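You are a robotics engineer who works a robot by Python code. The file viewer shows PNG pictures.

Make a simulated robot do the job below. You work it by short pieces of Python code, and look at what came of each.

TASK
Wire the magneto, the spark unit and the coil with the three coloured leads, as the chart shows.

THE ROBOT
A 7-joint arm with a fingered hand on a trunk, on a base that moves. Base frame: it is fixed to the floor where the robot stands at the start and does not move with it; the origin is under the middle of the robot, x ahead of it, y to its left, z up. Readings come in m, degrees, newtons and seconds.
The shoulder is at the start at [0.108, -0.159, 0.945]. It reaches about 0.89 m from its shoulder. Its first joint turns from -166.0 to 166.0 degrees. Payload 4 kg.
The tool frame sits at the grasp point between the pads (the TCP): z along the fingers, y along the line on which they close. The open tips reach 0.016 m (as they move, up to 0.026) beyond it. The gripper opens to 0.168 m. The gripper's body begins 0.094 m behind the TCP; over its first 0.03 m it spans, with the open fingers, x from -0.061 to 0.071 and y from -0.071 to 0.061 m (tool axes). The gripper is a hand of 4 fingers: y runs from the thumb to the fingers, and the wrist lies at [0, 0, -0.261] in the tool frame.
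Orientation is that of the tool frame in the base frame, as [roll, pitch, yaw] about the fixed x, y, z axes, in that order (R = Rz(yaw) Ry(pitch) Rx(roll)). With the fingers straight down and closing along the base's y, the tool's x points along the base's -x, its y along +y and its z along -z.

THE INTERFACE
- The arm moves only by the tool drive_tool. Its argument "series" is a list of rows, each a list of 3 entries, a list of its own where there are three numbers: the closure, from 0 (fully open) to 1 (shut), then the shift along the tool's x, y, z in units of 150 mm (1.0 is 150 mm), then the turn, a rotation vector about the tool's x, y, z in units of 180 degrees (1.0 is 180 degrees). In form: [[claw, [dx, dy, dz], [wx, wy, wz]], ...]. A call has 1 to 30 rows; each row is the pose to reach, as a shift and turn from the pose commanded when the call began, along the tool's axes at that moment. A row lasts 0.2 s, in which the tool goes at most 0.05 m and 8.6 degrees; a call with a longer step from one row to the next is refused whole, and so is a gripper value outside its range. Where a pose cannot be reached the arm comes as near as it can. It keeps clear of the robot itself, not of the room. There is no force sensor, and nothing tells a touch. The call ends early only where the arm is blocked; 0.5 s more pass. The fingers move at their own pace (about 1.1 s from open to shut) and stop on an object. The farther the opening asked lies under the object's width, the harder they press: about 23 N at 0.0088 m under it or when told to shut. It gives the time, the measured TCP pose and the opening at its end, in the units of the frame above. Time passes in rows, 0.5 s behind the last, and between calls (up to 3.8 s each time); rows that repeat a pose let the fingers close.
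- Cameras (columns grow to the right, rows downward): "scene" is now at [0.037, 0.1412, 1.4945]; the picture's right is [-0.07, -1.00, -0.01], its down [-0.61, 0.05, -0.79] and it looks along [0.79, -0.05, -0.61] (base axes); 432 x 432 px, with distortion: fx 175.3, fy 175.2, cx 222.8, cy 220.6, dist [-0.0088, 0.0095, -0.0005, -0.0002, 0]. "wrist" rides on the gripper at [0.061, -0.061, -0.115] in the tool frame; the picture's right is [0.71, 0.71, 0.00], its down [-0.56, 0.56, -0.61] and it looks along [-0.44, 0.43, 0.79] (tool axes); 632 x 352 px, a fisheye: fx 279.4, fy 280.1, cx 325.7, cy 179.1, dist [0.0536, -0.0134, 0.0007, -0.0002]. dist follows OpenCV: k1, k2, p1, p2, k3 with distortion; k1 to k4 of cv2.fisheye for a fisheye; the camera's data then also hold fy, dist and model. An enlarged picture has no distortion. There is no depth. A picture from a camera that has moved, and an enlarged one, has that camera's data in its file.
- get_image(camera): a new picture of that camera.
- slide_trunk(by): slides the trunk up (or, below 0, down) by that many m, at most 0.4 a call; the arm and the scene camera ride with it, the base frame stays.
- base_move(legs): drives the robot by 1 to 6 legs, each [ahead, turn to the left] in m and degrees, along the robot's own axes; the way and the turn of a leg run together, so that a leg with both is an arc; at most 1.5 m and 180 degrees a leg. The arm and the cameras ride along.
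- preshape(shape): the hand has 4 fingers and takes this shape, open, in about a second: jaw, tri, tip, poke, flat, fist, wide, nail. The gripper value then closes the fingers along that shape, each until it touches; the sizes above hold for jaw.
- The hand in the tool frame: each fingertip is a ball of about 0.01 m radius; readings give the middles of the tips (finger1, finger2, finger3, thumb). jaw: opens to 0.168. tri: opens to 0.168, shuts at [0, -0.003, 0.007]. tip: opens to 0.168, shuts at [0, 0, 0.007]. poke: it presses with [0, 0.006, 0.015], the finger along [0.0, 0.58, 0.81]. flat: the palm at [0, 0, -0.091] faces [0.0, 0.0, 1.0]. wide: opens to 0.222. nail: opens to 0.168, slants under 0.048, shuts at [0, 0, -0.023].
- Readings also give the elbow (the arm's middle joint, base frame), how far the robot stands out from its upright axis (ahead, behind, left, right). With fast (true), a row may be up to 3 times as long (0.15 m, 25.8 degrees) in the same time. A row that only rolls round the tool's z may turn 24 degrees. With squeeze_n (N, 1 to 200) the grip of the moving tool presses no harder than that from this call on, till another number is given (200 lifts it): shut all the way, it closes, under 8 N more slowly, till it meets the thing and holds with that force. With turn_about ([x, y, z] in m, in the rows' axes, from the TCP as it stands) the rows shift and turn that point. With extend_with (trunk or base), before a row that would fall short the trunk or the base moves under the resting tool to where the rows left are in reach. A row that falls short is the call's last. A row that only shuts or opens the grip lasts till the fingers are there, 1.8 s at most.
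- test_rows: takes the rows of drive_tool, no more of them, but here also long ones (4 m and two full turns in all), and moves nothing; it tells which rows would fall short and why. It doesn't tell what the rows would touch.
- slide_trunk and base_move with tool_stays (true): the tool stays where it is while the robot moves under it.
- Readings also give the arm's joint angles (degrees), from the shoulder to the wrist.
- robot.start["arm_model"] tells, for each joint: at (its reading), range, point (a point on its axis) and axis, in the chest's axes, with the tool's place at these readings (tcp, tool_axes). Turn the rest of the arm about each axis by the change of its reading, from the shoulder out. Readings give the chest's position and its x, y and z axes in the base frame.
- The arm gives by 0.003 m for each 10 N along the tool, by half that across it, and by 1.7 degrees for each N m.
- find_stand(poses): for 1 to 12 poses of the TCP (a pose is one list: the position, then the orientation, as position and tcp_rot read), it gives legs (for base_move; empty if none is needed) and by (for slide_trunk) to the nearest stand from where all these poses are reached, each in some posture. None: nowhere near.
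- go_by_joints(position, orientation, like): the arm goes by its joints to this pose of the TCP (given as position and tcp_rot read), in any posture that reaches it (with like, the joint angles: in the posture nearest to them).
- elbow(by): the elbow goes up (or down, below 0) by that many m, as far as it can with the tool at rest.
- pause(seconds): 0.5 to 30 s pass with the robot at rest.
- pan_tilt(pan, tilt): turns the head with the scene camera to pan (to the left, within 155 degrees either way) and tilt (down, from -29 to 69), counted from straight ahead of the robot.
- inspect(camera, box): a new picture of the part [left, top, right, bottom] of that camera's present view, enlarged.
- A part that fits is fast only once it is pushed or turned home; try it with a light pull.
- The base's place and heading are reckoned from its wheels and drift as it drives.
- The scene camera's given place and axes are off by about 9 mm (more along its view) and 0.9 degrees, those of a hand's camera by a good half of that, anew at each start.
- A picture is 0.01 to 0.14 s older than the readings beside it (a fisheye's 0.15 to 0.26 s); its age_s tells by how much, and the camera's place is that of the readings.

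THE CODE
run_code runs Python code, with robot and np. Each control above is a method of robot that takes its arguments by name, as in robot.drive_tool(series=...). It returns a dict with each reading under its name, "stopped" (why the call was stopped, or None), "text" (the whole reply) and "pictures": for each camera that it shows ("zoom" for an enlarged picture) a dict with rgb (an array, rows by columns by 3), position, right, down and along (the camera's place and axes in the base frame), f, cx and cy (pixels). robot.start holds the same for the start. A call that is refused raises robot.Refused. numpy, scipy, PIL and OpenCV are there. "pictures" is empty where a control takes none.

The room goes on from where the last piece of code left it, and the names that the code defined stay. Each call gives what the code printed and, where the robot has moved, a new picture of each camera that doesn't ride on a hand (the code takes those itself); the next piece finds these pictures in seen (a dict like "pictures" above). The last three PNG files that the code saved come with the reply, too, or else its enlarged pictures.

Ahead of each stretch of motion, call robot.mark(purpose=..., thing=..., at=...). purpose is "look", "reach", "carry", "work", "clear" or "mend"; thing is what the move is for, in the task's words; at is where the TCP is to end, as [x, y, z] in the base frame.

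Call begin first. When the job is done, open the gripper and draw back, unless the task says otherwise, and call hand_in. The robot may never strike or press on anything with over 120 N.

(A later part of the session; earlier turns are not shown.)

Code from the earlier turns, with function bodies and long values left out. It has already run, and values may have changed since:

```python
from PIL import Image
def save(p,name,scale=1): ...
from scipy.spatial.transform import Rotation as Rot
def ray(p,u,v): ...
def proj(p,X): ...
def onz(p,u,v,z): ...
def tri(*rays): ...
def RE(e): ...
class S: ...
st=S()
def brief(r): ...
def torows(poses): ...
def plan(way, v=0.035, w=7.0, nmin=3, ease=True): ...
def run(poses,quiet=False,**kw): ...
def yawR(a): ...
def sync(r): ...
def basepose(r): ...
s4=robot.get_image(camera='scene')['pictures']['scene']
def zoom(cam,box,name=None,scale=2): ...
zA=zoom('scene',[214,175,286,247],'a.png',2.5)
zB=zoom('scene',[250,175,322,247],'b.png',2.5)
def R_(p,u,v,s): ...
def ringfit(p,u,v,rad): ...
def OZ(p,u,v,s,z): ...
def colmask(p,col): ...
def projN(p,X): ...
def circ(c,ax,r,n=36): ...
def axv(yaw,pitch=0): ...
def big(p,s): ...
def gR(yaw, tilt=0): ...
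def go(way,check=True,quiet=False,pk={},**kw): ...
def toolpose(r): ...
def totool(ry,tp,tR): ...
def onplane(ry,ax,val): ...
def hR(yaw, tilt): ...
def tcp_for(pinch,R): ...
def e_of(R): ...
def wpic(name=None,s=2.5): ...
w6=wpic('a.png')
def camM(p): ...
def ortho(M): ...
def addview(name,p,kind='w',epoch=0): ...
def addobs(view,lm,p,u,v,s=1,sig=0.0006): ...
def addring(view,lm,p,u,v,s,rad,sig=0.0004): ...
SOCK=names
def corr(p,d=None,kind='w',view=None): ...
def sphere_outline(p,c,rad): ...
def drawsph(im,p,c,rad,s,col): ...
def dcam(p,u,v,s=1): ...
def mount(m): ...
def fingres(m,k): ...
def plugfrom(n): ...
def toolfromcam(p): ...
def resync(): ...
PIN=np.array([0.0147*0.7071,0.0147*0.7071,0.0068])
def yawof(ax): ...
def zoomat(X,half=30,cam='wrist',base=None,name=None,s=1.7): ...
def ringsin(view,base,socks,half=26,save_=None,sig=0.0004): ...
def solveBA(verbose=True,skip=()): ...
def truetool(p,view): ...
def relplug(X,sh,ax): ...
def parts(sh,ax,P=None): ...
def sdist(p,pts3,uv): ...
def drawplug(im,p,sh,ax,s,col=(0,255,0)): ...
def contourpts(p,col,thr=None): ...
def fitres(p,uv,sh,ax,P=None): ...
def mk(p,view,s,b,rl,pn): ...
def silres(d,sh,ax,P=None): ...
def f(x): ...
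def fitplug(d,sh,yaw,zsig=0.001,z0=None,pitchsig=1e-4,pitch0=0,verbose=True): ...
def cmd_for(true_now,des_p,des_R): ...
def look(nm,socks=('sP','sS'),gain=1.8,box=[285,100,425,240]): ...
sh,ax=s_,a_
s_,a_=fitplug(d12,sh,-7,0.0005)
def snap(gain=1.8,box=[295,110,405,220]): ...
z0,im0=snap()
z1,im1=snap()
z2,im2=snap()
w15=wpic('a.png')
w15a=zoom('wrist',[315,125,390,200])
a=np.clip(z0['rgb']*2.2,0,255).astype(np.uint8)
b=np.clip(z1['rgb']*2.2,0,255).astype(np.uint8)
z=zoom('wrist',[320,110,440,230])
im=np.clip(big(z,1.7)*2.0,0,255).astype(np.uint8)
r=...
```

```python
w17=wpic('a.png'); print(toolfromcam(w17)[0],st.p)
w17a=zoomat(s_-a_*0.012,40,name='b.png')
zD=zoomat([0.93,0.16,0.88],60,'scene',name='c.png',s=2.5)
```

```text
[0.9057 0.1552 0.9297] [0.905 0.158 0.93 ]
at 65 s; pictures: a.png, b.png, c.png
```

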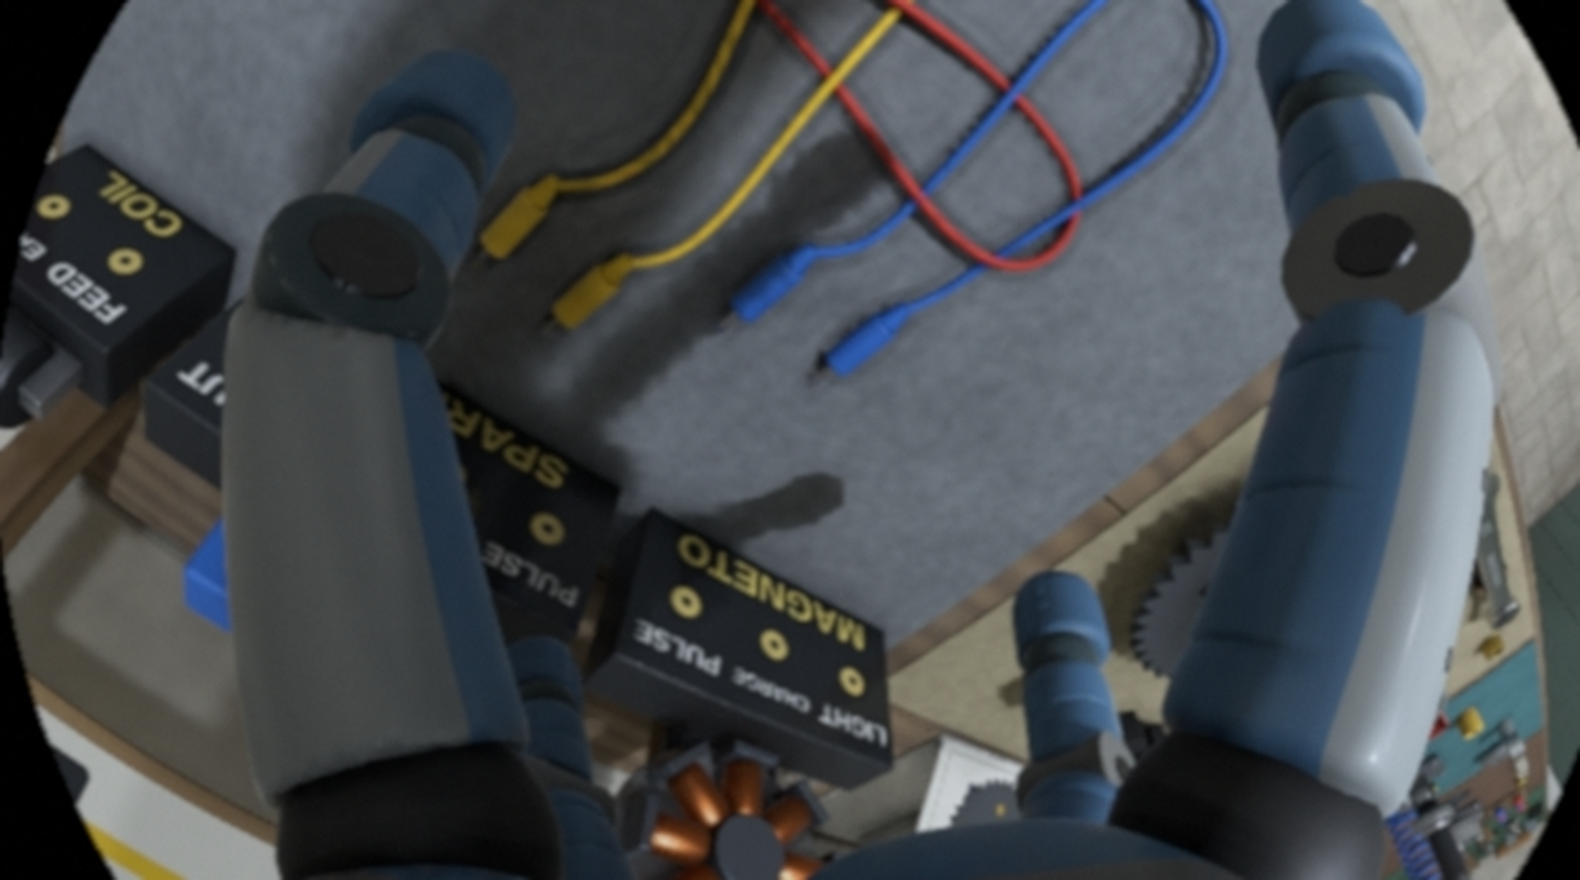

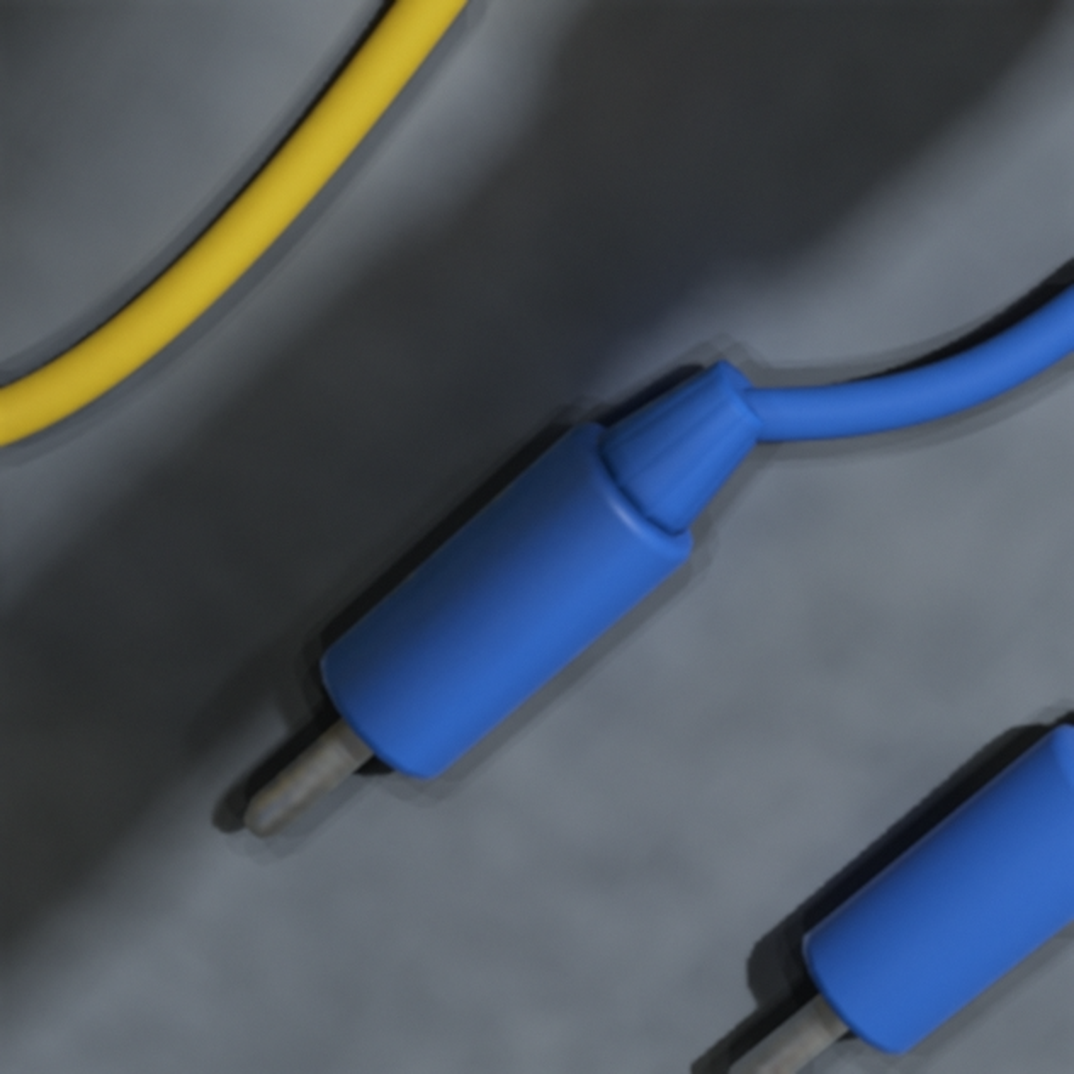

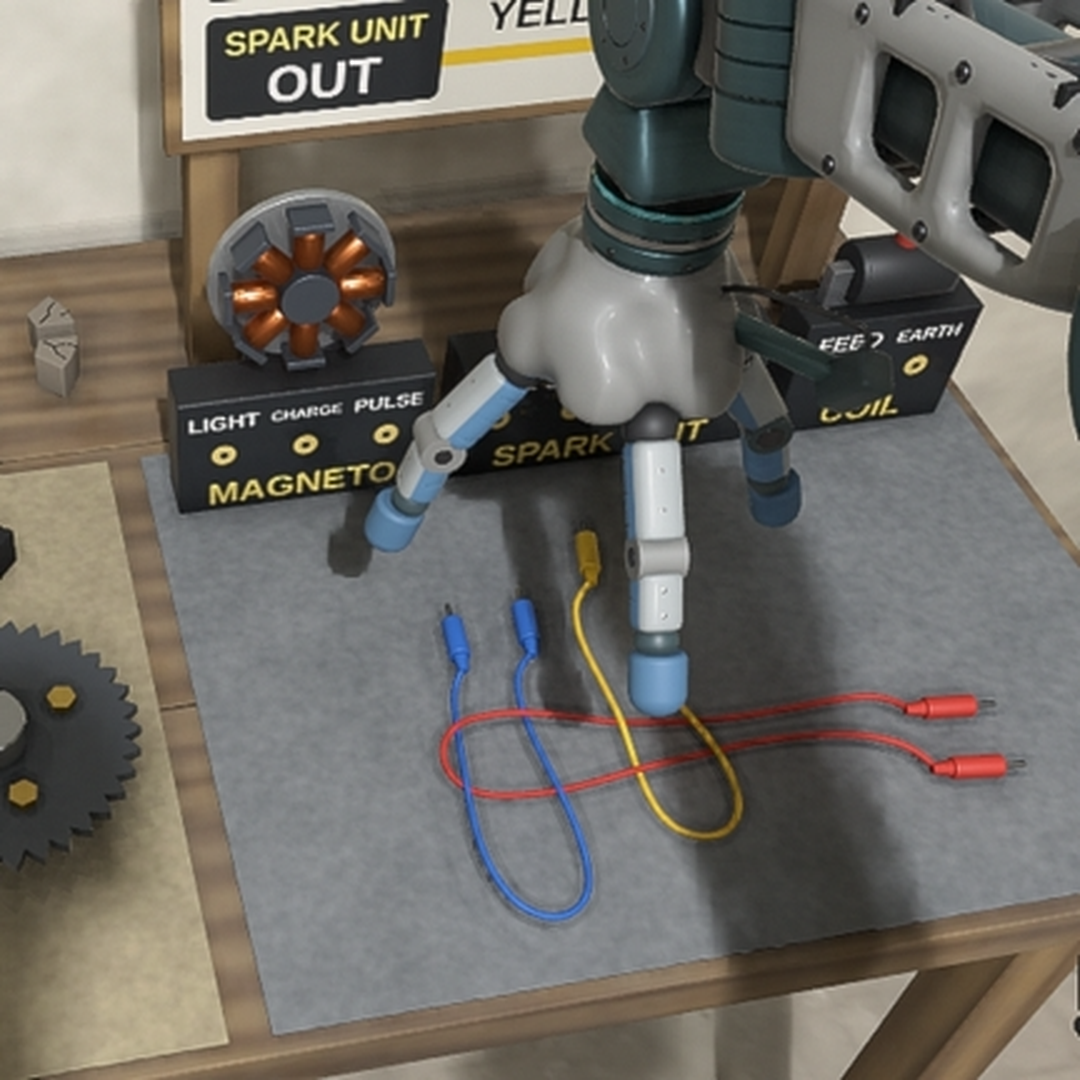

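```python
addview('w17',w17a); ringsin('w17',w17,['sP','mP','mC','mL','cF','cE'],half=20,save_='c.png')
BA=solveBA()
d17=mk(w17a,'w17',1.7,[(320,668),(330,705),(385,765),(425,779),(560,660),(690,553),(690,535),(595,423),(580,424),(450,540),(327,652)],[(610,427),(722,361),(755,442),(693,523)],[(246,825),(262,835),(248,805),(338,720),(372,758),(280,828)])
sh,ax=fitplug(d17,s_,-7,0.0005); fitplug(d17,s_,-7,0.05)
tn=truetool(w17a,'w17'); print(tn[0],e_of(tn[1]),st.p)
for n in SOCK: print(n,BA['L'][n])
robot.mark(purpose='reach',thing='blue lead plug',at=[0.92,0.156,0.81])
r=run([(st.p,st.R,1-0.024/0.168)]); print(r['text'])
w18=wpic('a.png'); zD=zoomat([0.91,0.16,0.93],45,'scene',name='b.png',s=2.5)
```

```text
sP offset mm [-1.4377  0.297 ]
mP offset mm [-1.2017  0.4212]
mC offset mm [-1.0003  0.5325]
mL offset mm [-0.9545  0.5684]
cF offset mm [-0.7481  0.0411]
cE offset mm [-0.5141 -0.09  ]
cost 30.39131563073436 n 108
wrist mount mm [-1.4135 -1.5746  4.0788] +- [0.2472 0.8162 1.5199] deg [-0.0798 -0.2258 -0.053 ] +- [0.0903 0.0906 0.0732]
zt,zs,x0,k [0.8036 0.8482 1.0577 0.0196] +- [0.0009 0.0008 0.0011 0.0025]
kn [ 0.0624 -0.0432  0.011   0.0112]
w11 [-0.2114 -0.5162 -1.4418] [ 0.0066 -0.0283 -0.0359]
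w12 [-0.2065 -0.0177  0.0695] [ 0.0269 -0.0297  0.011 ]
w13 [ 0.236  -0.2892  0.0297] [ 0.0043  0.0413 -0.0054]
w14 [-0.3571  0.349   0.5556] [-0.0353 -0.0561  0.0404]
w15 [0.26   0.2047 0.1207] [-0.0293  0.0219  0.0145]
w17 [0.7952 0.3324 0.5225] [ 0.0618 -0.0285 -0.03  ]
plug [0.9479 0.1517 0.81  ] yaw,pitch [-9.5772  0.    ] sd [0.2415 0.1347 0.545 ] [0.2087 0.0001] rms 1.08
plug [0.9476 0.1516 0.8107] yaw,pitch [-9.5757  0.    ] sd [0.3092 0.1668 0.7163] [0.2098 0.0001] rms 1.0
[0.9056 0.156  0.9294] [-179.76542959259388, 0.0697919919730562, 173.1437589579626] [0.905 0.158 0.93 ]
mL [1.0615 0.2987 0.8482]
mC [1.0606 0.2506 0.8482]
mP [1.0597 0.2026 0.8482]
sP [1.0585 0.1349 0.8482]
sS [1.0576 0.0888 0.8483]
sC [1.0567 0.043  0.8482]
sO [ 1.0557 -0.0029  0.8482]
cF [ 1.0543 -0.0783  0.8482]
cE [ 1.0532 -0.128   0.8482]
t 68.1 pos [0.9054, 0.1567, 0.9309] rot [-179.8, 0.1, 173.1] w 0.0245 stopped None
  q [46.5, -62.1, 21.1, 89.0, 0.6, 69.9, -80.0] elbow [0.6245, 0.138, 1.2544] base [0.3505, 0.2887, -11.9] trunk [-0.508, 0.082]
  tips [[0.1215, -0.0005, -0.0097], [-0.0002, 0.0207, -0.0245], [-0.1211, 0.0006, -0.0103], [0.0005, -0.0201, -0.0243]]
  err mm [ 0.4 -1.3  0.9] deg [-0.2103 -0.076  -0.4002]
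clock: 68.1
position: [0.9054, 0.1567, 0.9309]
tcp_rot: [-179.8, 0.1, 173.1]
width: 0.0245
shape: nail
fingertips: [[0.1215, -0.0005, -0.0097], [-0.0002, 0.0207, -0.0245], [-0.1211, 0.0006, -0.0103], [0.0005, -0.0201, -0.0243]]
joint angles: [46.5, -62.1, 21.1, 89.0, 0.6, 69.9, -80.0]
elbow: [0.6245, 0.138, 1.2544]
joints allow a turn about the tool's z of: [260.0, -90.0]
trunk travel left (down, up): [-0.508, 0.082]
robot x, y, heading: [0.3505, 0.2887, -11.9]
stands out: [0.704, 0.261, 0.267, 0.267]
chest position: [0.352, 0.2845, 1.0234]
chest axes: [[0.9787, -0.2054, 0.0], [0.2054, 0.9787, 0.0], [0.0, 0.0, 1.0]]
head pan, tilt: [0.1, 50.1]
at 68 s; pictures: scene, a.png, b.png
```

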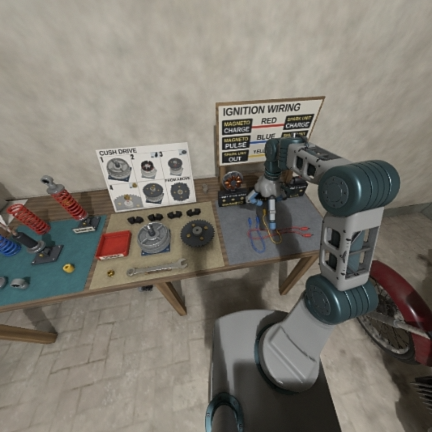

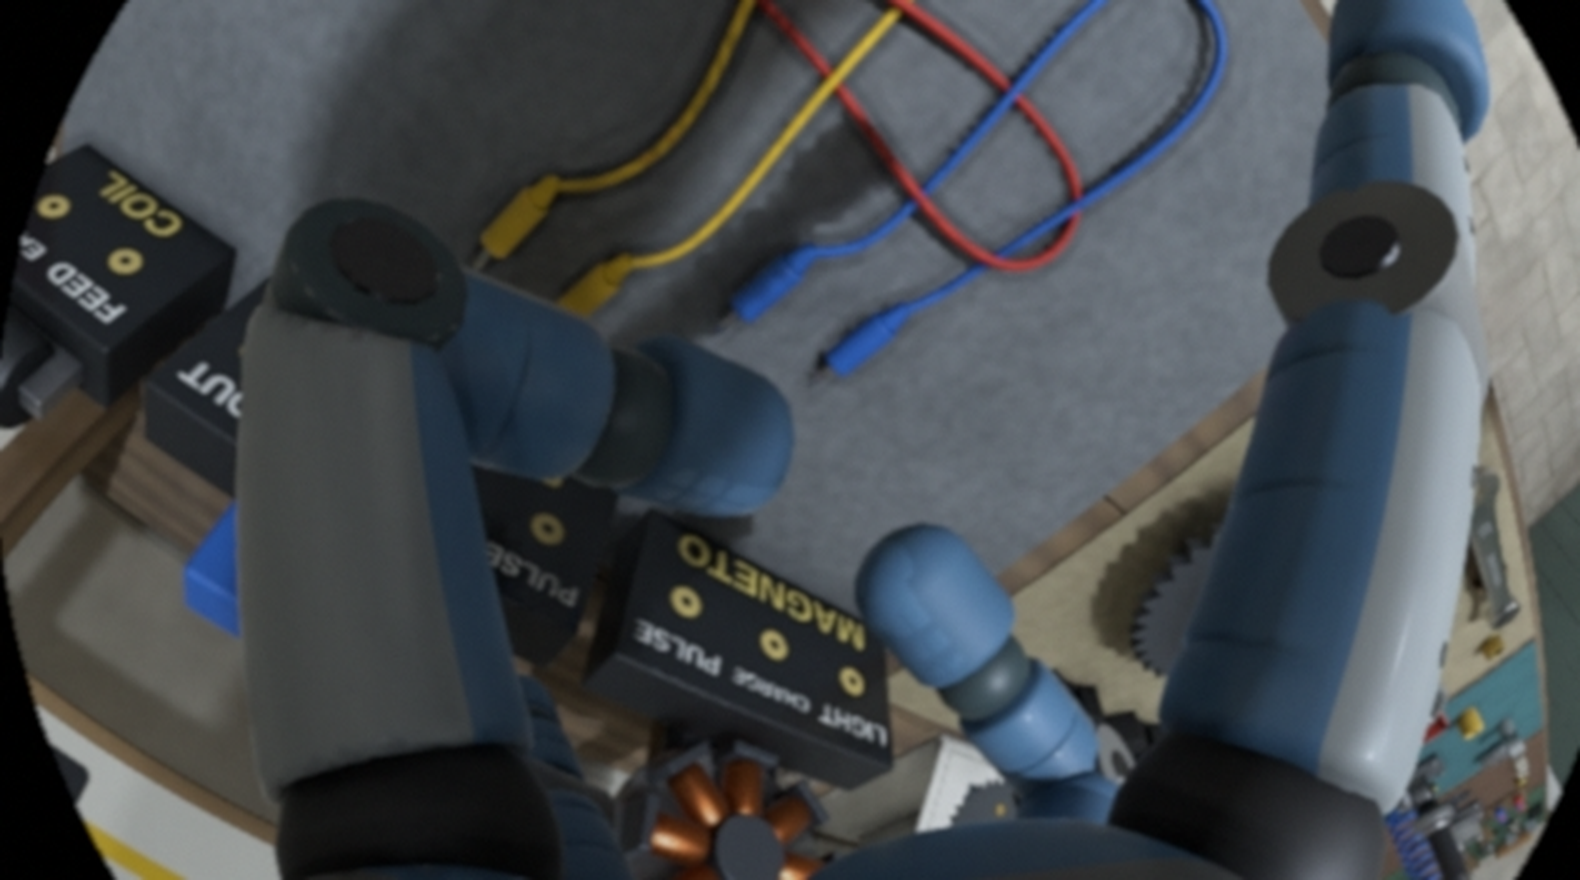

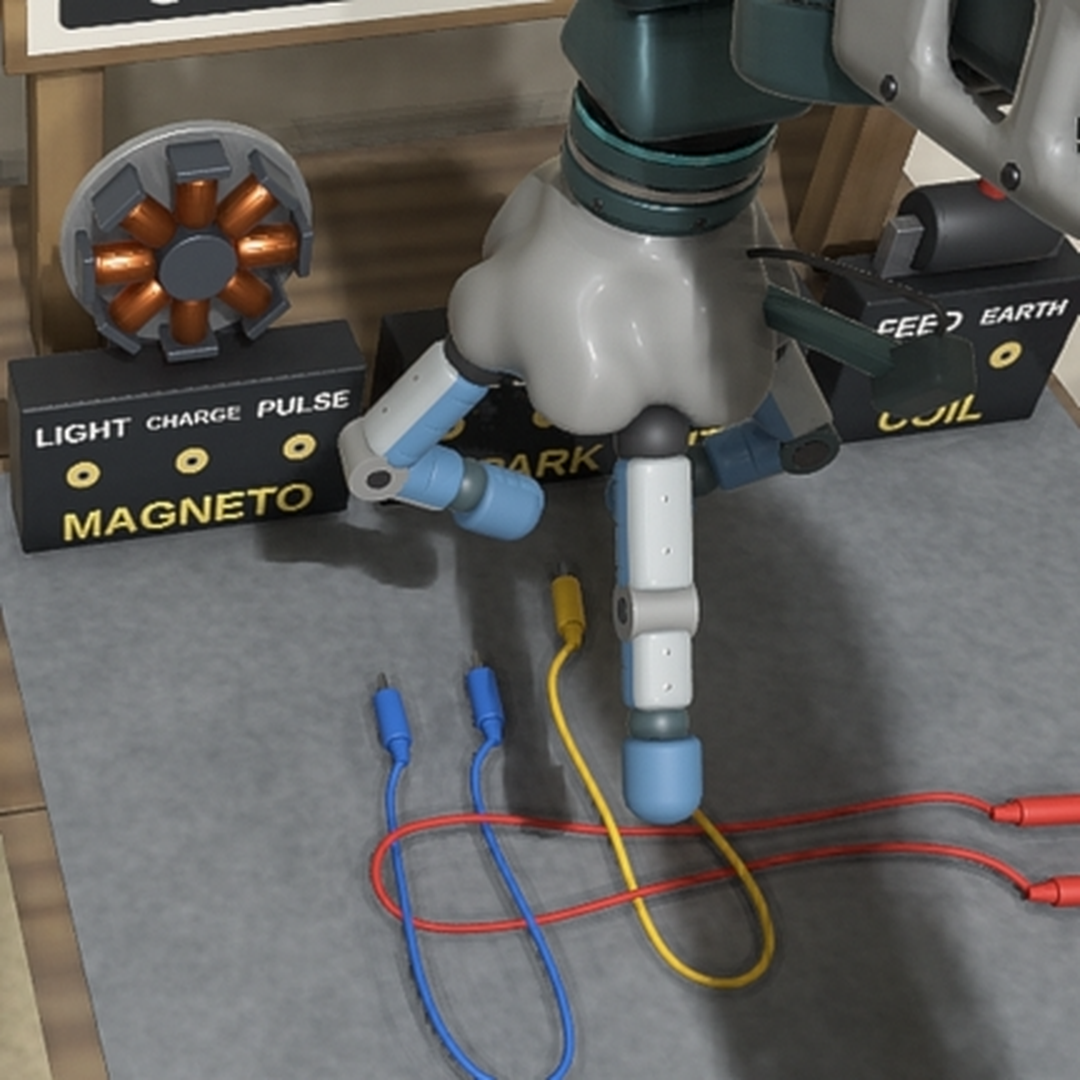

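```python
ims=[]
for z in (z0,z1):
    im=np.clip(big(z,2.5)*2.4,0,255).astype(np.uint8)[300:1150,320:1320]; ims.append(im)
Image.fromarray(ims[0]).save('a.png'); Image.fromarray(ims[1]).save('b.png')
w17y=zoomat(BA['L']['y1e']*0.5+BA['L']['y1t']*0.5,40); im=big(w17y,1.5); drawplug(im,corr(w17y,view='w17'),*plugfrom('y1'),1.5); drawplug(im,corr(w17y,view='w17'),*plugfrom('y2'),1.5); Image.fromarray(im).save('c.png')
```

```text
at 68 s; pictures: a.png, b.png, c.png
```

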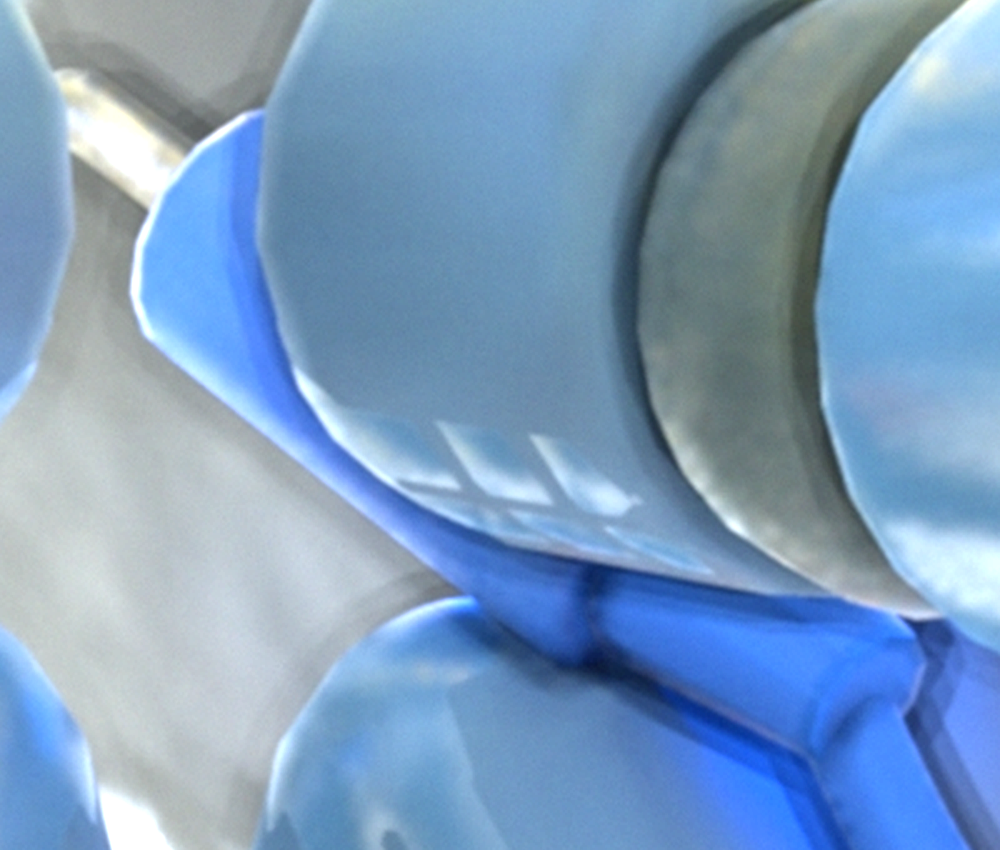

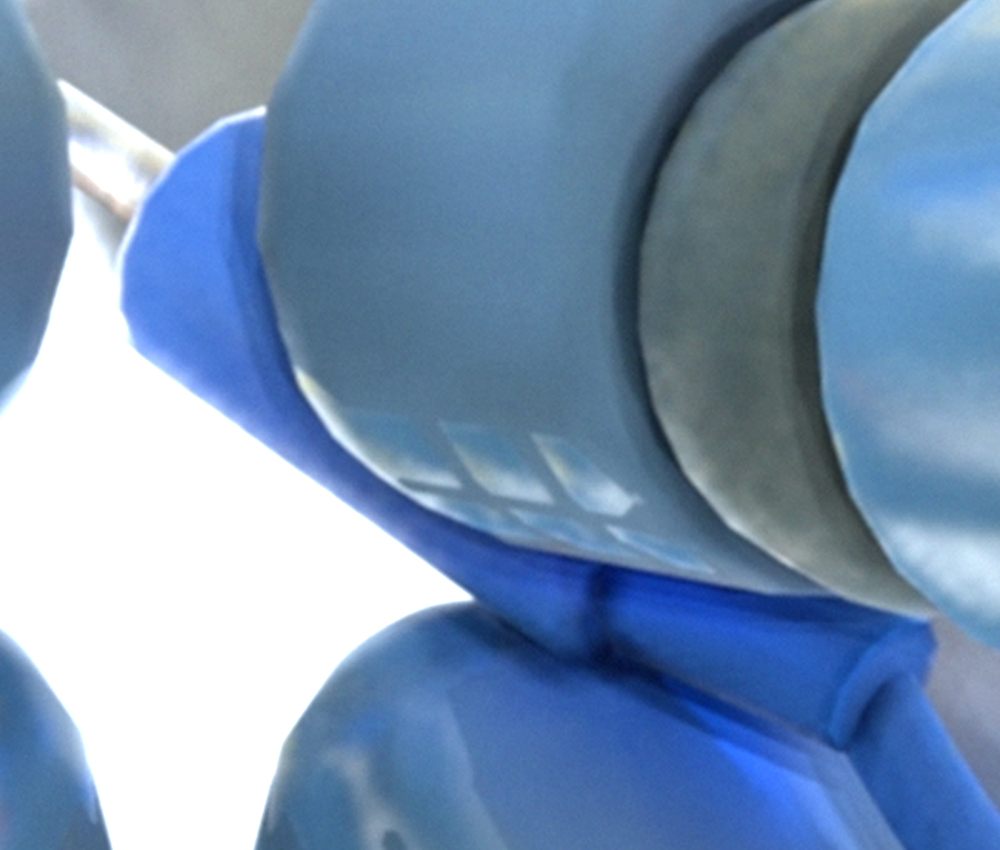

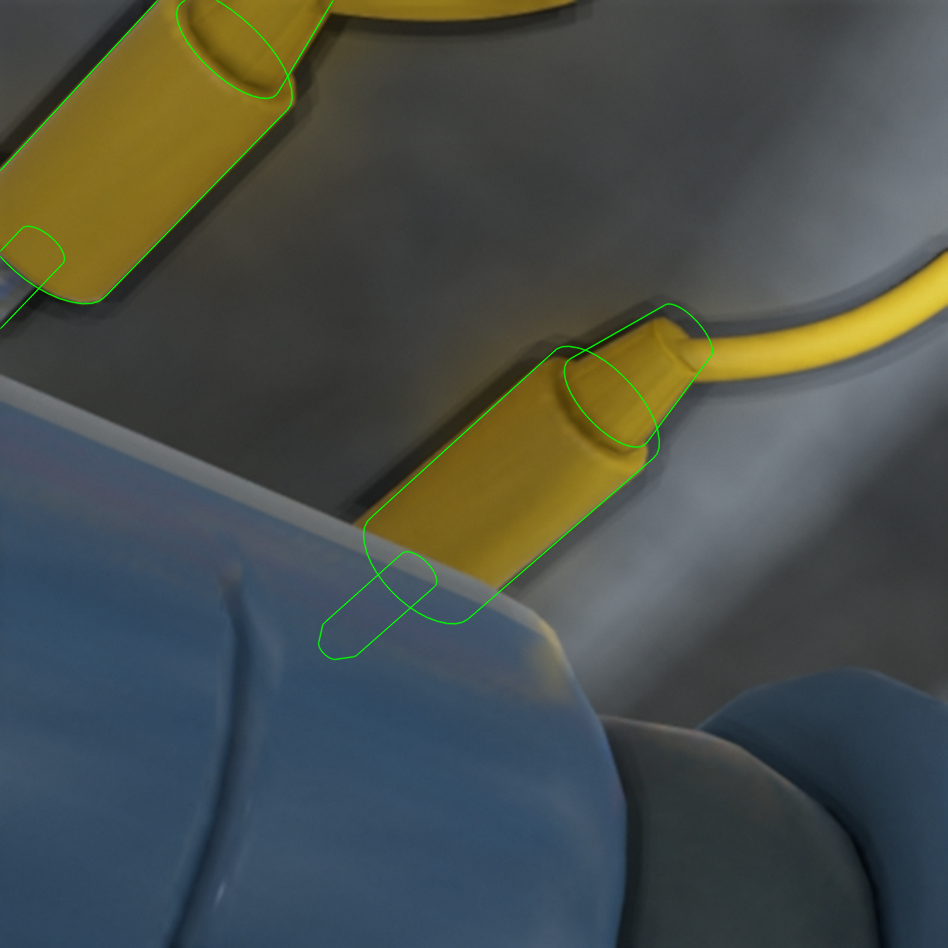

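```python
T,M=mount(BA['w'])
def toolcam(z,Rref=None,org=None):
    # camera placed in a level frame fixed to the hand: x along the plug, origin at the TCP
    Rr=Rref.as_matrix(); q=dict(z); q['position']=Rr@T; MM=Rr@M; q['right'],q['down'],q['along']=MM[:,0],MM[:,1],MM[:,2]; return q
def mkt(z,Rref,s,b,rl,pn,off=(0,0)): return (toolcam(z,Rref),[(np.array(x,float).reshape(-1,2)+off+.5)/s-.5 for x in (b,rl,pn)])
Rr=hR(0,54)
dz0=mkt(z0,Rr,2.5,[(130,285),(135,245),(160,200),(200,148),(245,113),(143,333),(290,448),(450,577)],[(805,757),(922,655),(910,622)],[(55,72),(85,67),(190,152),(147,210),(72,150)],(320,300))
dz1=mkt(z1,Rr,2.5,[(120,295),(125,250),(150,195),(195,138),(245,110),(135,347),(290,460),(465,590)],[(840,750),(935,640),(925,620)],[(60,80),(172,153),(130,227),(75,185)],(320,300))
tips=[[0.0178,-0.0004,0.0049],[-0.0002,0.0194,0.0047]]
for d in (dz0,dz1):
    s0,a0=fitplug(d,Rr.apply(PIN)+[0.021,0,-0.003],0,zsig=1,z0=0,pitchsig=20)
    up=np.cross(a0,np.cross([0,0,1],a0)); 
    for t in tips:
        X=Rr.apply(t)-s0; print('   s,lat,up',np.array([-X@a0,X@np.cross([0,0,1],a0),X@up])*1e3)
```

```text
plug [ 0.0184 -0.003  -0.0175] yaw,pitch [-3.0947  0.6866] sd [0.6872 0.5166 0.477 ] [0.5291 0.6302] rms 2.25
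   s,lat,up [ 21.0943 -11.0224   4.9228]
   s,lat,up [23.4567 15.6162  4.039 ]
plug [ 0.0179 -0.0033 -0.0163] yaw,pitch [-2.1024  2.6955] sd [0.7383 0.519  0.4704] [0.7508 0.8537] rms 1.15
   s,lat,up [ 20.6652 -10.3089   4.4123]
   s,lat,up [22.5958 16.3388  3.591 ]
at 68 s; pictures: none, as the robot has not moved
```

```python
s17=robot.get_image(camera='scene')['pictures']['scene']
def E1(X):
    e=BA['ep'][1]; c=np.array([0.9,0.1,0]); return Rot.from_rotvec([0,0,e[2]]).apply(X-c)+c+[e[0],e[1],0]
cA=corr(zA,kind='s',view='s4'); cB=corr(zB,kind='s',view='s4'); zt=BA['zt']
for n,p,u,v,z in (('Lpost FL',cA,93,455,zt),('Rpost FL',cB,590,316,zt),('Rpost FR',cB,658,307,zt),('Rpost BL',cB,562,270,zt),('table back',cB,620,62,zt),
   ('mag TFL',cA,67,552,zt+.085),('mag TFR',cA,532,485,zt+.085),('mag TBL',cA,47,480,zt+.085),('mag TBR',cA,506,417,zt+.085),('sp TFL',cA,585,480,zt+.085),('sp TFR',cB,607,402,zt+.085),('sp TBR',cB,568,337,zt+.085),
   ('coil TFL',cB,670,392,zt+.085),('coil TFR',cB,977,350,zt+.085),('coil TBL',cB,629,325,zt+.085),('blue BFL',cB,209,437,zt+.085),('blue BFR',cB,441,407,zt+.085),('blue BBL',cB,185,385,zt+.085),('core BFL',cB,689,354,zt+.085),('stator pole BF',cA,297,481,zt+.086)):
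    print(n,E1(OZ(p,u,v,2.5,z)))
def onx(p,u,v,s,x): return onplane(R_(p,u,v,s),0,x)
print('blue top',E1(onx(cB,236,325,2.5,1.0655)),E1(onx(cB,477,293,2.5,1.064)),E1(onx(cB,210,277,2.5,1.087)))
print('stator top pole front',E1(onx(cA,313,250,2.5,1.069)),'R pole',E1(onx(cA,462,325,2.5,1.068)),'L pole',E1(onx(cA,148,365,2.5,1.070)),'hub',E1(onx(cA,307,365,2.5,1.069)),'disc top',E1(onx(cA,295,172,2.5,1.088)))
print('coil',E1(onx(cB,735,290,2.5,1.066)),E1(onx(cB,871,178,2.5,1.070)),E1(onx(cB,745,290,2.5,1.070)))
for x in (1.12,1.14): print('chart BL',E1(onx(cA,45,90,2.5,x)))
print('chart tri',tri(R_(corr(w6,view='w6'),67,727,2.5),R_(corr(s4,kind='s',view='s4'),438,360,2)))
zD=zoomat([1.12,0.1,0.95],70,'scene',name='a.png',s=2.5)
```

```text
Lpost FL [1.1855 0.2931 0.8036]
Rpost FL [ 1.1775 -0.1057  0.8036]
Rpost FR [ 1.1769 -0.1332  0.8036]
Rpost BL [ 1.2041 -0.1068  0.8036]
table back [ 1.321  -0.1874  0.8036]
mag TFL [1.0623 0.3242 0.8886]
mag TFR [1.0605 0.1769 0.8886]
mag TBL [1.0938 0.3245 0.8886]
mag TBR [1.0913 0.176  0.8886]
sp TFL [1.0592 0.16   0.8886]
sp TFR [ 1.0555 -0.0273  0.8886]
sp TBR [ 1.0866 -0.0285  0.8886]
coil TFL [ 1.0556 -0.0492  0.8886]
coil TFR [ 1.0533 -0.1565  0.8886]
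coil TBL [ 1.0879 -0.0507  0.8886]
blue BFL [1.0666 0.1034 0.8886]
blue BFR [1.0643 0.0258 0.8886]
blue BBL [1.0908 0.1026 0.8886]
core BFL [ 1.0709 -0.0635  0.8886]
stator pole BF [1.0763 0.2484 0.8896]
blue top [1.0658 0.104  0.937 ] [1.0641 0.0267 0.9371] [1.0873 0.1045 0.9378]
stator top pole front [1.0695 0.2501 0.9891] R pole [1.0685 0.2035 0.9532] L pole [1.0706 0.2972 0.9533] hub [1.0695 0.2497 0.9451] disc top [1.0885 0.2512 1.0019]
coil [ 1.066  -0.0661  0.9199] [ 1.0699 -0.1007  0.9558] [ 1.07   -0.0733  0.9152]
chart BL [1.1207 0.3165 1.0166]
chart BL [1.1406 0.3133 1.0013]
chart tri (array([1.0396, 0.2761, 1.1146]), [0.05526195560872705, 0.05526195560872692])
at 68 s; pictures: a.png
```

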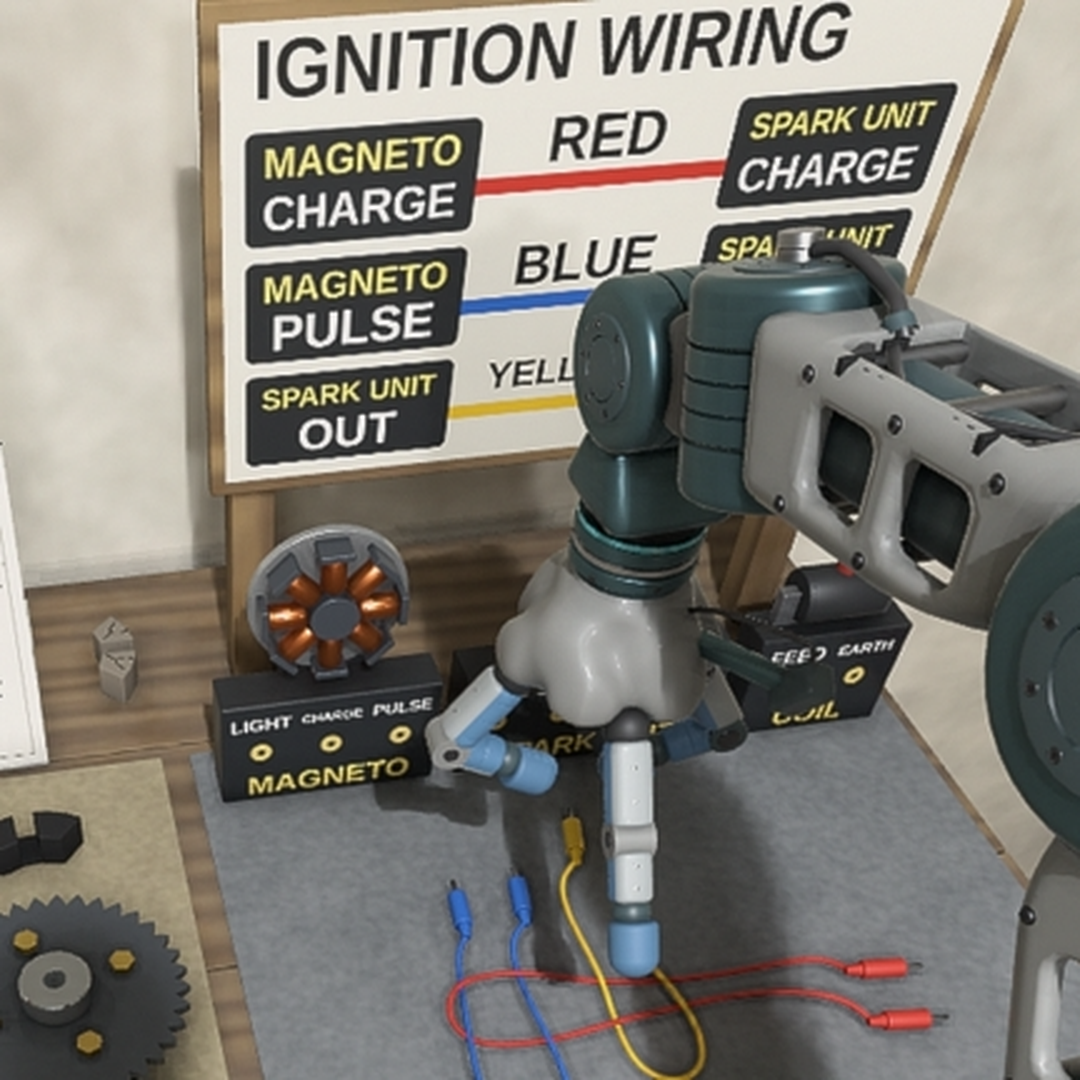

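```python
def segpts(a,b,r,n=12): return np.c_[np.linspace(a,b,n),np.full(n,r)]
def handmodel(shape='tip',r=0.015):
    S=[]; kn=0.047+(r-0.010)*0.837
    for i,e in enumerate(([1,0,0],[0,1,0],[-1,0,0],[0,-1,0])):
        e=np.array(e,float); Z=np.array([0,0,1.]); b=e*0.046-Z*0.102
        S.append(segpts(e*0.043-Z*0.118,e*0.043-Z*0.135,0.018,3))
        if shape=='tip' and i in(0,2): S.append(segpts(b,e*0.122-Z*0.011,0.011,24))
        else: k=e*kn-Z*0.0415; S+= [segpts(b,k,0.011),segpts(k,e*r+Z*0.0075,0.0105)]
    for a in np.linspace(0,2*np.pi,16,endpoint=False): S.append(segpts([0.029*np.cos(a),0.029*np.sin(a),-0.102],[0.029*np.cos(a),0.029*np.sin(a),-0.145],0.011,5))
    S+=[segpts([0,0,-0.15],[0,0,-0.21],0.036,5),np.array([[0,0,-0.261,0.062],[0.066,-0.066,-0.125,0.018]])]
    return np.vstack(S)
k_=BA['k']; PYAW=-np.degrees(np.arctan(k_)); NRM=axv(PYAW)
def facex(y): return BA['x0']+BA['k']*(y-0.1)
def envdist(P):
    x=P[:,0]-facex(P[:,1]); y=P[:,1]; z=P[:,2]-BA['zt']; Q=np.c_[x,y,z]; out={}
    def box(lo,hi): q=np.abs(Q-(np.array(lo)+hi)/2)-(np.array(hi)-lo)/2; return np.linalg.norm(np.maximum(q,0),axis=1)+np.minimum(q.max(1),0)
    def cyl(rad,axd): q=np.c_[rad,axd]; return np.linalg.norm(np.maximum(q,0),axis=1)+np.minimum(q.max(1),0)
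    out['table']=z; out['mag']=box([0,0.1765,0],[0.032,0.3245,0.085]); out['sp']=box([0,-0.028,0],[0.032,0.160,0.085]); out['coilbox']=box([0,-0.157,0],[0.032,-0.0495,0.085])
    out['blue']=box([0.006,0.026,0.085],[0.032,0.104,0.134])
    out['stator']=cyl(np.hypot(y-0.2505,z-0.138)-0.055,np.abs(x-0.022)-0.012)
    out['coil']=np.minimum(np.minimum(cyl(np.hypot(x-0.019,z-0.106)-0.019,np.abs(y+0.103)-0.027),box([0.011,-0.143,0.085],[0.027,-0.063,0.115])),cyl(np.hypot(x-0.018,y+0.101)-0.007,np.abs(z-0.135)-0.018))
    out['chart']=np.minimum(box([0.105,-0.17,0.17],[0.125,0.32,0.5]),np.minimum(box([0.122,0.265,0],[0.15,0.295,0.3]),box([0.122,-0.135,0],[0.15,-0.105,0.3])))
    return out
def clear(H,tp,R,skip=()):
    d=envdist(R.apply(H[:,:3])+tp); d={k:(v-H[:,3]).min() for k,v in d.items() if k not in skip}; k=min(d,key=d.get); return round(d[k]*1e3,1),k
def tR_(yaw,tilt,roll=0):
    # tip pinch, plug along yaw, hand leaning back by tilt and to the left by roll
    return Rot.from_euler('z',yaw,degrees=True)*Rot.from_euler('x',-roll,degrees=True)*Rot.from_euler('y',-tilt,degrees=True)*yawR(0)
HT=handmodel('tip'); TP=np.array([0,0,0.0075])
for n in ('sP','mP','sO','sC','cF','mC'):
    for th in (0,7,15,22):
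        best=[]
        for ph in range(-60,61,5):
            R=tR_(PYAW,th,ph); up=Rot.from_rotvec(NRM*np.radians(-ph)).apply([0,0,0.003]); cs=[]
            for back in (0.018,0.007,0):
                pinch=BA['L'][n]-NRM*(0.018+back)+up; cs.append(clear(HT,pinch-R.apply(TP),R))
            best.append((min(cs)[0],ph,cs))
        b=max(best); print(n,'tilt',th,'roll',b[1],b[2])
```

```text
sP tilt 0 roll 5 [(np.float64(18.3), 'sp'), (np.float64(14.5), 'sp'), (np.float64(7.5), 'sp')]
sP tilt 7 roll 15 [(np.float64(19.2), 'sp'), (np.float64(14.5), 'sp'), (np.float64(7.5), 'sp')]
sP tilt 15 roll 20 [(np.float64(15.0), 'stator'), (np.float64(13.1), 'stator'), (np.float64(7.5), 'sp')]
sP tilt 22 roll 20 [(np.float64(9.6), 'table'), (np.float64(9.6), 'table'), (np.float64(7.5), 'sp')]
mP tilt 0 roll -25 [(np.float64(14.7), 'mag'), (np.float64(14.0), 'sp'), (np.float64(7.0), 'sp')]
mP tilt 7 roll -20 [(np.float64(12.2), 'stator'), (np.float64(13.9), 'stator'), (np.float64(7.5), 'mag')]
mP tilt 15 roll -20 [(np.float64(12.3), 'stator'), (np.float64(13.7), 'stator'), (np.float64(7.5), 'mag')]
mP tilt 22 roll -20 [(np.float64(9.6), 'table'), (np.float64(9.6), 'table'), (np.float64(7.5), 'mag')]
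sO tilt 0 roll 5 [(np.float64(10.5), 'blue'), (np.float64(11.3), 'blue'), (np.float64(7.5), 'sp')]
sO tilt 7 roll 5 [(np.float64(10.4), 'blue'), (np.float64(10.7), 'blue'), (np.float64(7.5), 'sp')]
sO tilt 15 roll 5 [(np.float64(10.4), 'blue'), (np.float64(10.7), 'blue'), (np.float64(7.5), 'sp')]
sO tilt 22 roll 5 [(np.float64(8.2), 'table'), (np.float64(8.2), 'table'), (np.float64(7.5), 'sp')]
sC tilt 0 roll -25 [(np.float64(7.1), 'blue'), (np.float64(12.1), 'blue'), (np.float64(6.9), 'sp')]
sC tilt 7 roll -30 [(np.float64(12.4), 'blue'), (np.float64(14.4), 'sp'), (np.float64(7.4), 'sp')]
sC tilt 15 roll -25 [(np.float64(7.7), 'blue'), (np.float64(10.7), 'blue'), (np.float64(7.4), 'sp')]
sC tilt 22 roll -25 [(np.float64(8.8), 'blue'), (np.float64(10.5), 'table'), (np.float64(7.4), 'sp')]
cF tilt 0 roll 25 [(np.float64(9.7), 'coil'), (np.float64(14.0), 'sp'), (np.float64(7.0), 'sp')]
cF tilt 7 roll 35 [(np.float64(13.5), 'sp'), (np.float64(14.5), 'coilbox'), (np.float64(7.5), 'coilbox')]
cF tilt 15 roll 40 [(np.float64(10.4), 'sp'), (np.float64(13.2), 'blue'), (np.float64(7.5), 'coilbox')]
cF tilt 22 roll 45 [(np.float64(8.3), 'sp'), (np.float64(12.2), 'sp'), (np.float64(7.5), 'coilbox')]
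mC tilt 0 roll -45 [(np.float64(2.4), 'stator'), (np.float64(5.8), 'stator'), (np.float64(1.5), 'stator')]
mC tilt 7 roll -45 [(np.float64(2.2), 'stator'), (np.float64(4.8), 'stator'), (np.float64(7.0), 'stator')]
mC tilt 15 roll -45 [(np.float64(2.4), 'stator'), (np.float64(4.5), 'stator'), (np.float64(6.3), 'stator')]
mC tilt 22 roll 50 [(np.float64(3.4), 'mag'), (np.float64(7.0), 'mag'), (np.float64(7.6), 'mag')]
at 68 s; pictures: none, as the robot has not moved
```

```python
robot.mark(purpose='mend',thing='blue lead plug',at=[0.929,0.155,0.82])
r=robot.preshape(shape='tip'); st.c=0
tn=truetool(w17a,'w17'); sh,ax=fitplug(d17,s_,-7,0.0005)
Rd=tR_(yawof(ax)-1.5,6); pinch=sh-ax*0.018; pinch[2]=BA['zt']+0.0093+0.014; pd=pinch-Rd.apply(TP)
HO=handmodel('tip',0.0203)
for dz in (0.1,0.08,0.06,0.03,0,-0.014): print(dz,clear(HO,pd+[0,0,dz],Rd,skip=('table',)))
cp,cR=cmd_for(tn,pd,Rd); CO=1-0.022/0.168
r=go([(cp+[-0.008,0,0.06],cR,0.75),(cp,cR,CO)],pk=dict(v=0.02),squeeze_n=5)
```

```text
plug [0.9479 0.1517 0.81  ] yaw,pitch [-9.5772  0.    ] sd [0.2415 0.1347 0.545 ] [0.2087 0.0001] rms 1.08
0.1 (np.float64(27.4), 'blue')
0.08 (np.float64(21.6), 'blue')
0.06 (np.float64(20.4), 'sp')
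0.03 (np.float64(-0.0), 'sp')
0 (np.float64(-0.0), 'sp')
-0.014 (np.float64(-0.0), 'sp')
t 71.0 pos [0.9293, 0.1561, 0.8357] rot [-180.0, 6.0, 169.2] w 0.0532 stopped None
  q [51.7, -69.1, 31.1, 94.2, 2.5, 48.9, -75.6] elbow [0.649, 0.1398, 1.2291] base [0.3504, 0.2887, -11.9] trunk [-0.508, 0.082]
  tips [[0.124, 0.0, -0.012], [0.0002, 0.0392, 0.0071], [-0.1231, -0.0007, -0.0119], [-0.0005, -0.0342, 0.0075]]
  err mm [ 0.5097 -0.7203  0.7748] deg [-0.2058 -0.0306 -0.1018]
at 71 s; pictures: scene
```

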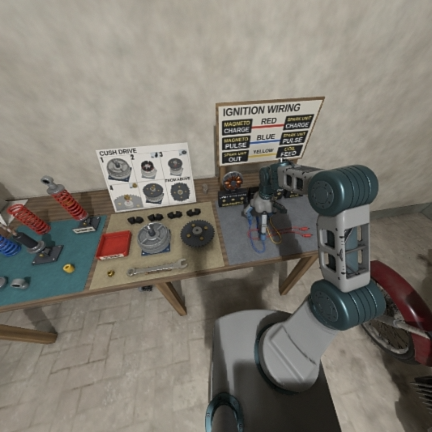

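```python
w19=wpic('a.png'); w19a=zoom('wrist',[265,110,385,230]); Image.fromarray(np.clip(big(w19a,1.7)*1.6,0,255).astype(np.uint8)).save('b.png')
zD=zoomat([0.95,0.16,0.86],45,'scene',name='c.png',s=2.5)
for n in SOCK: print(n,proj(corr(w19),BA['L'][n])*2.5)
```

```text
mL [927.1783 819.875 ]
mC [830.3056 792.6693]
mP [715.7731 755.4671]
sP [528.2349 682.1568]
sS [392.3446 618.7213]
sC [262.584 548.191]
sO [146.6593 475.6531]
cF [ -3.2719 364.7371]
cE [-75.6894 301.3159]
at 71 s; pictures: a.png, b.png, c.png
```

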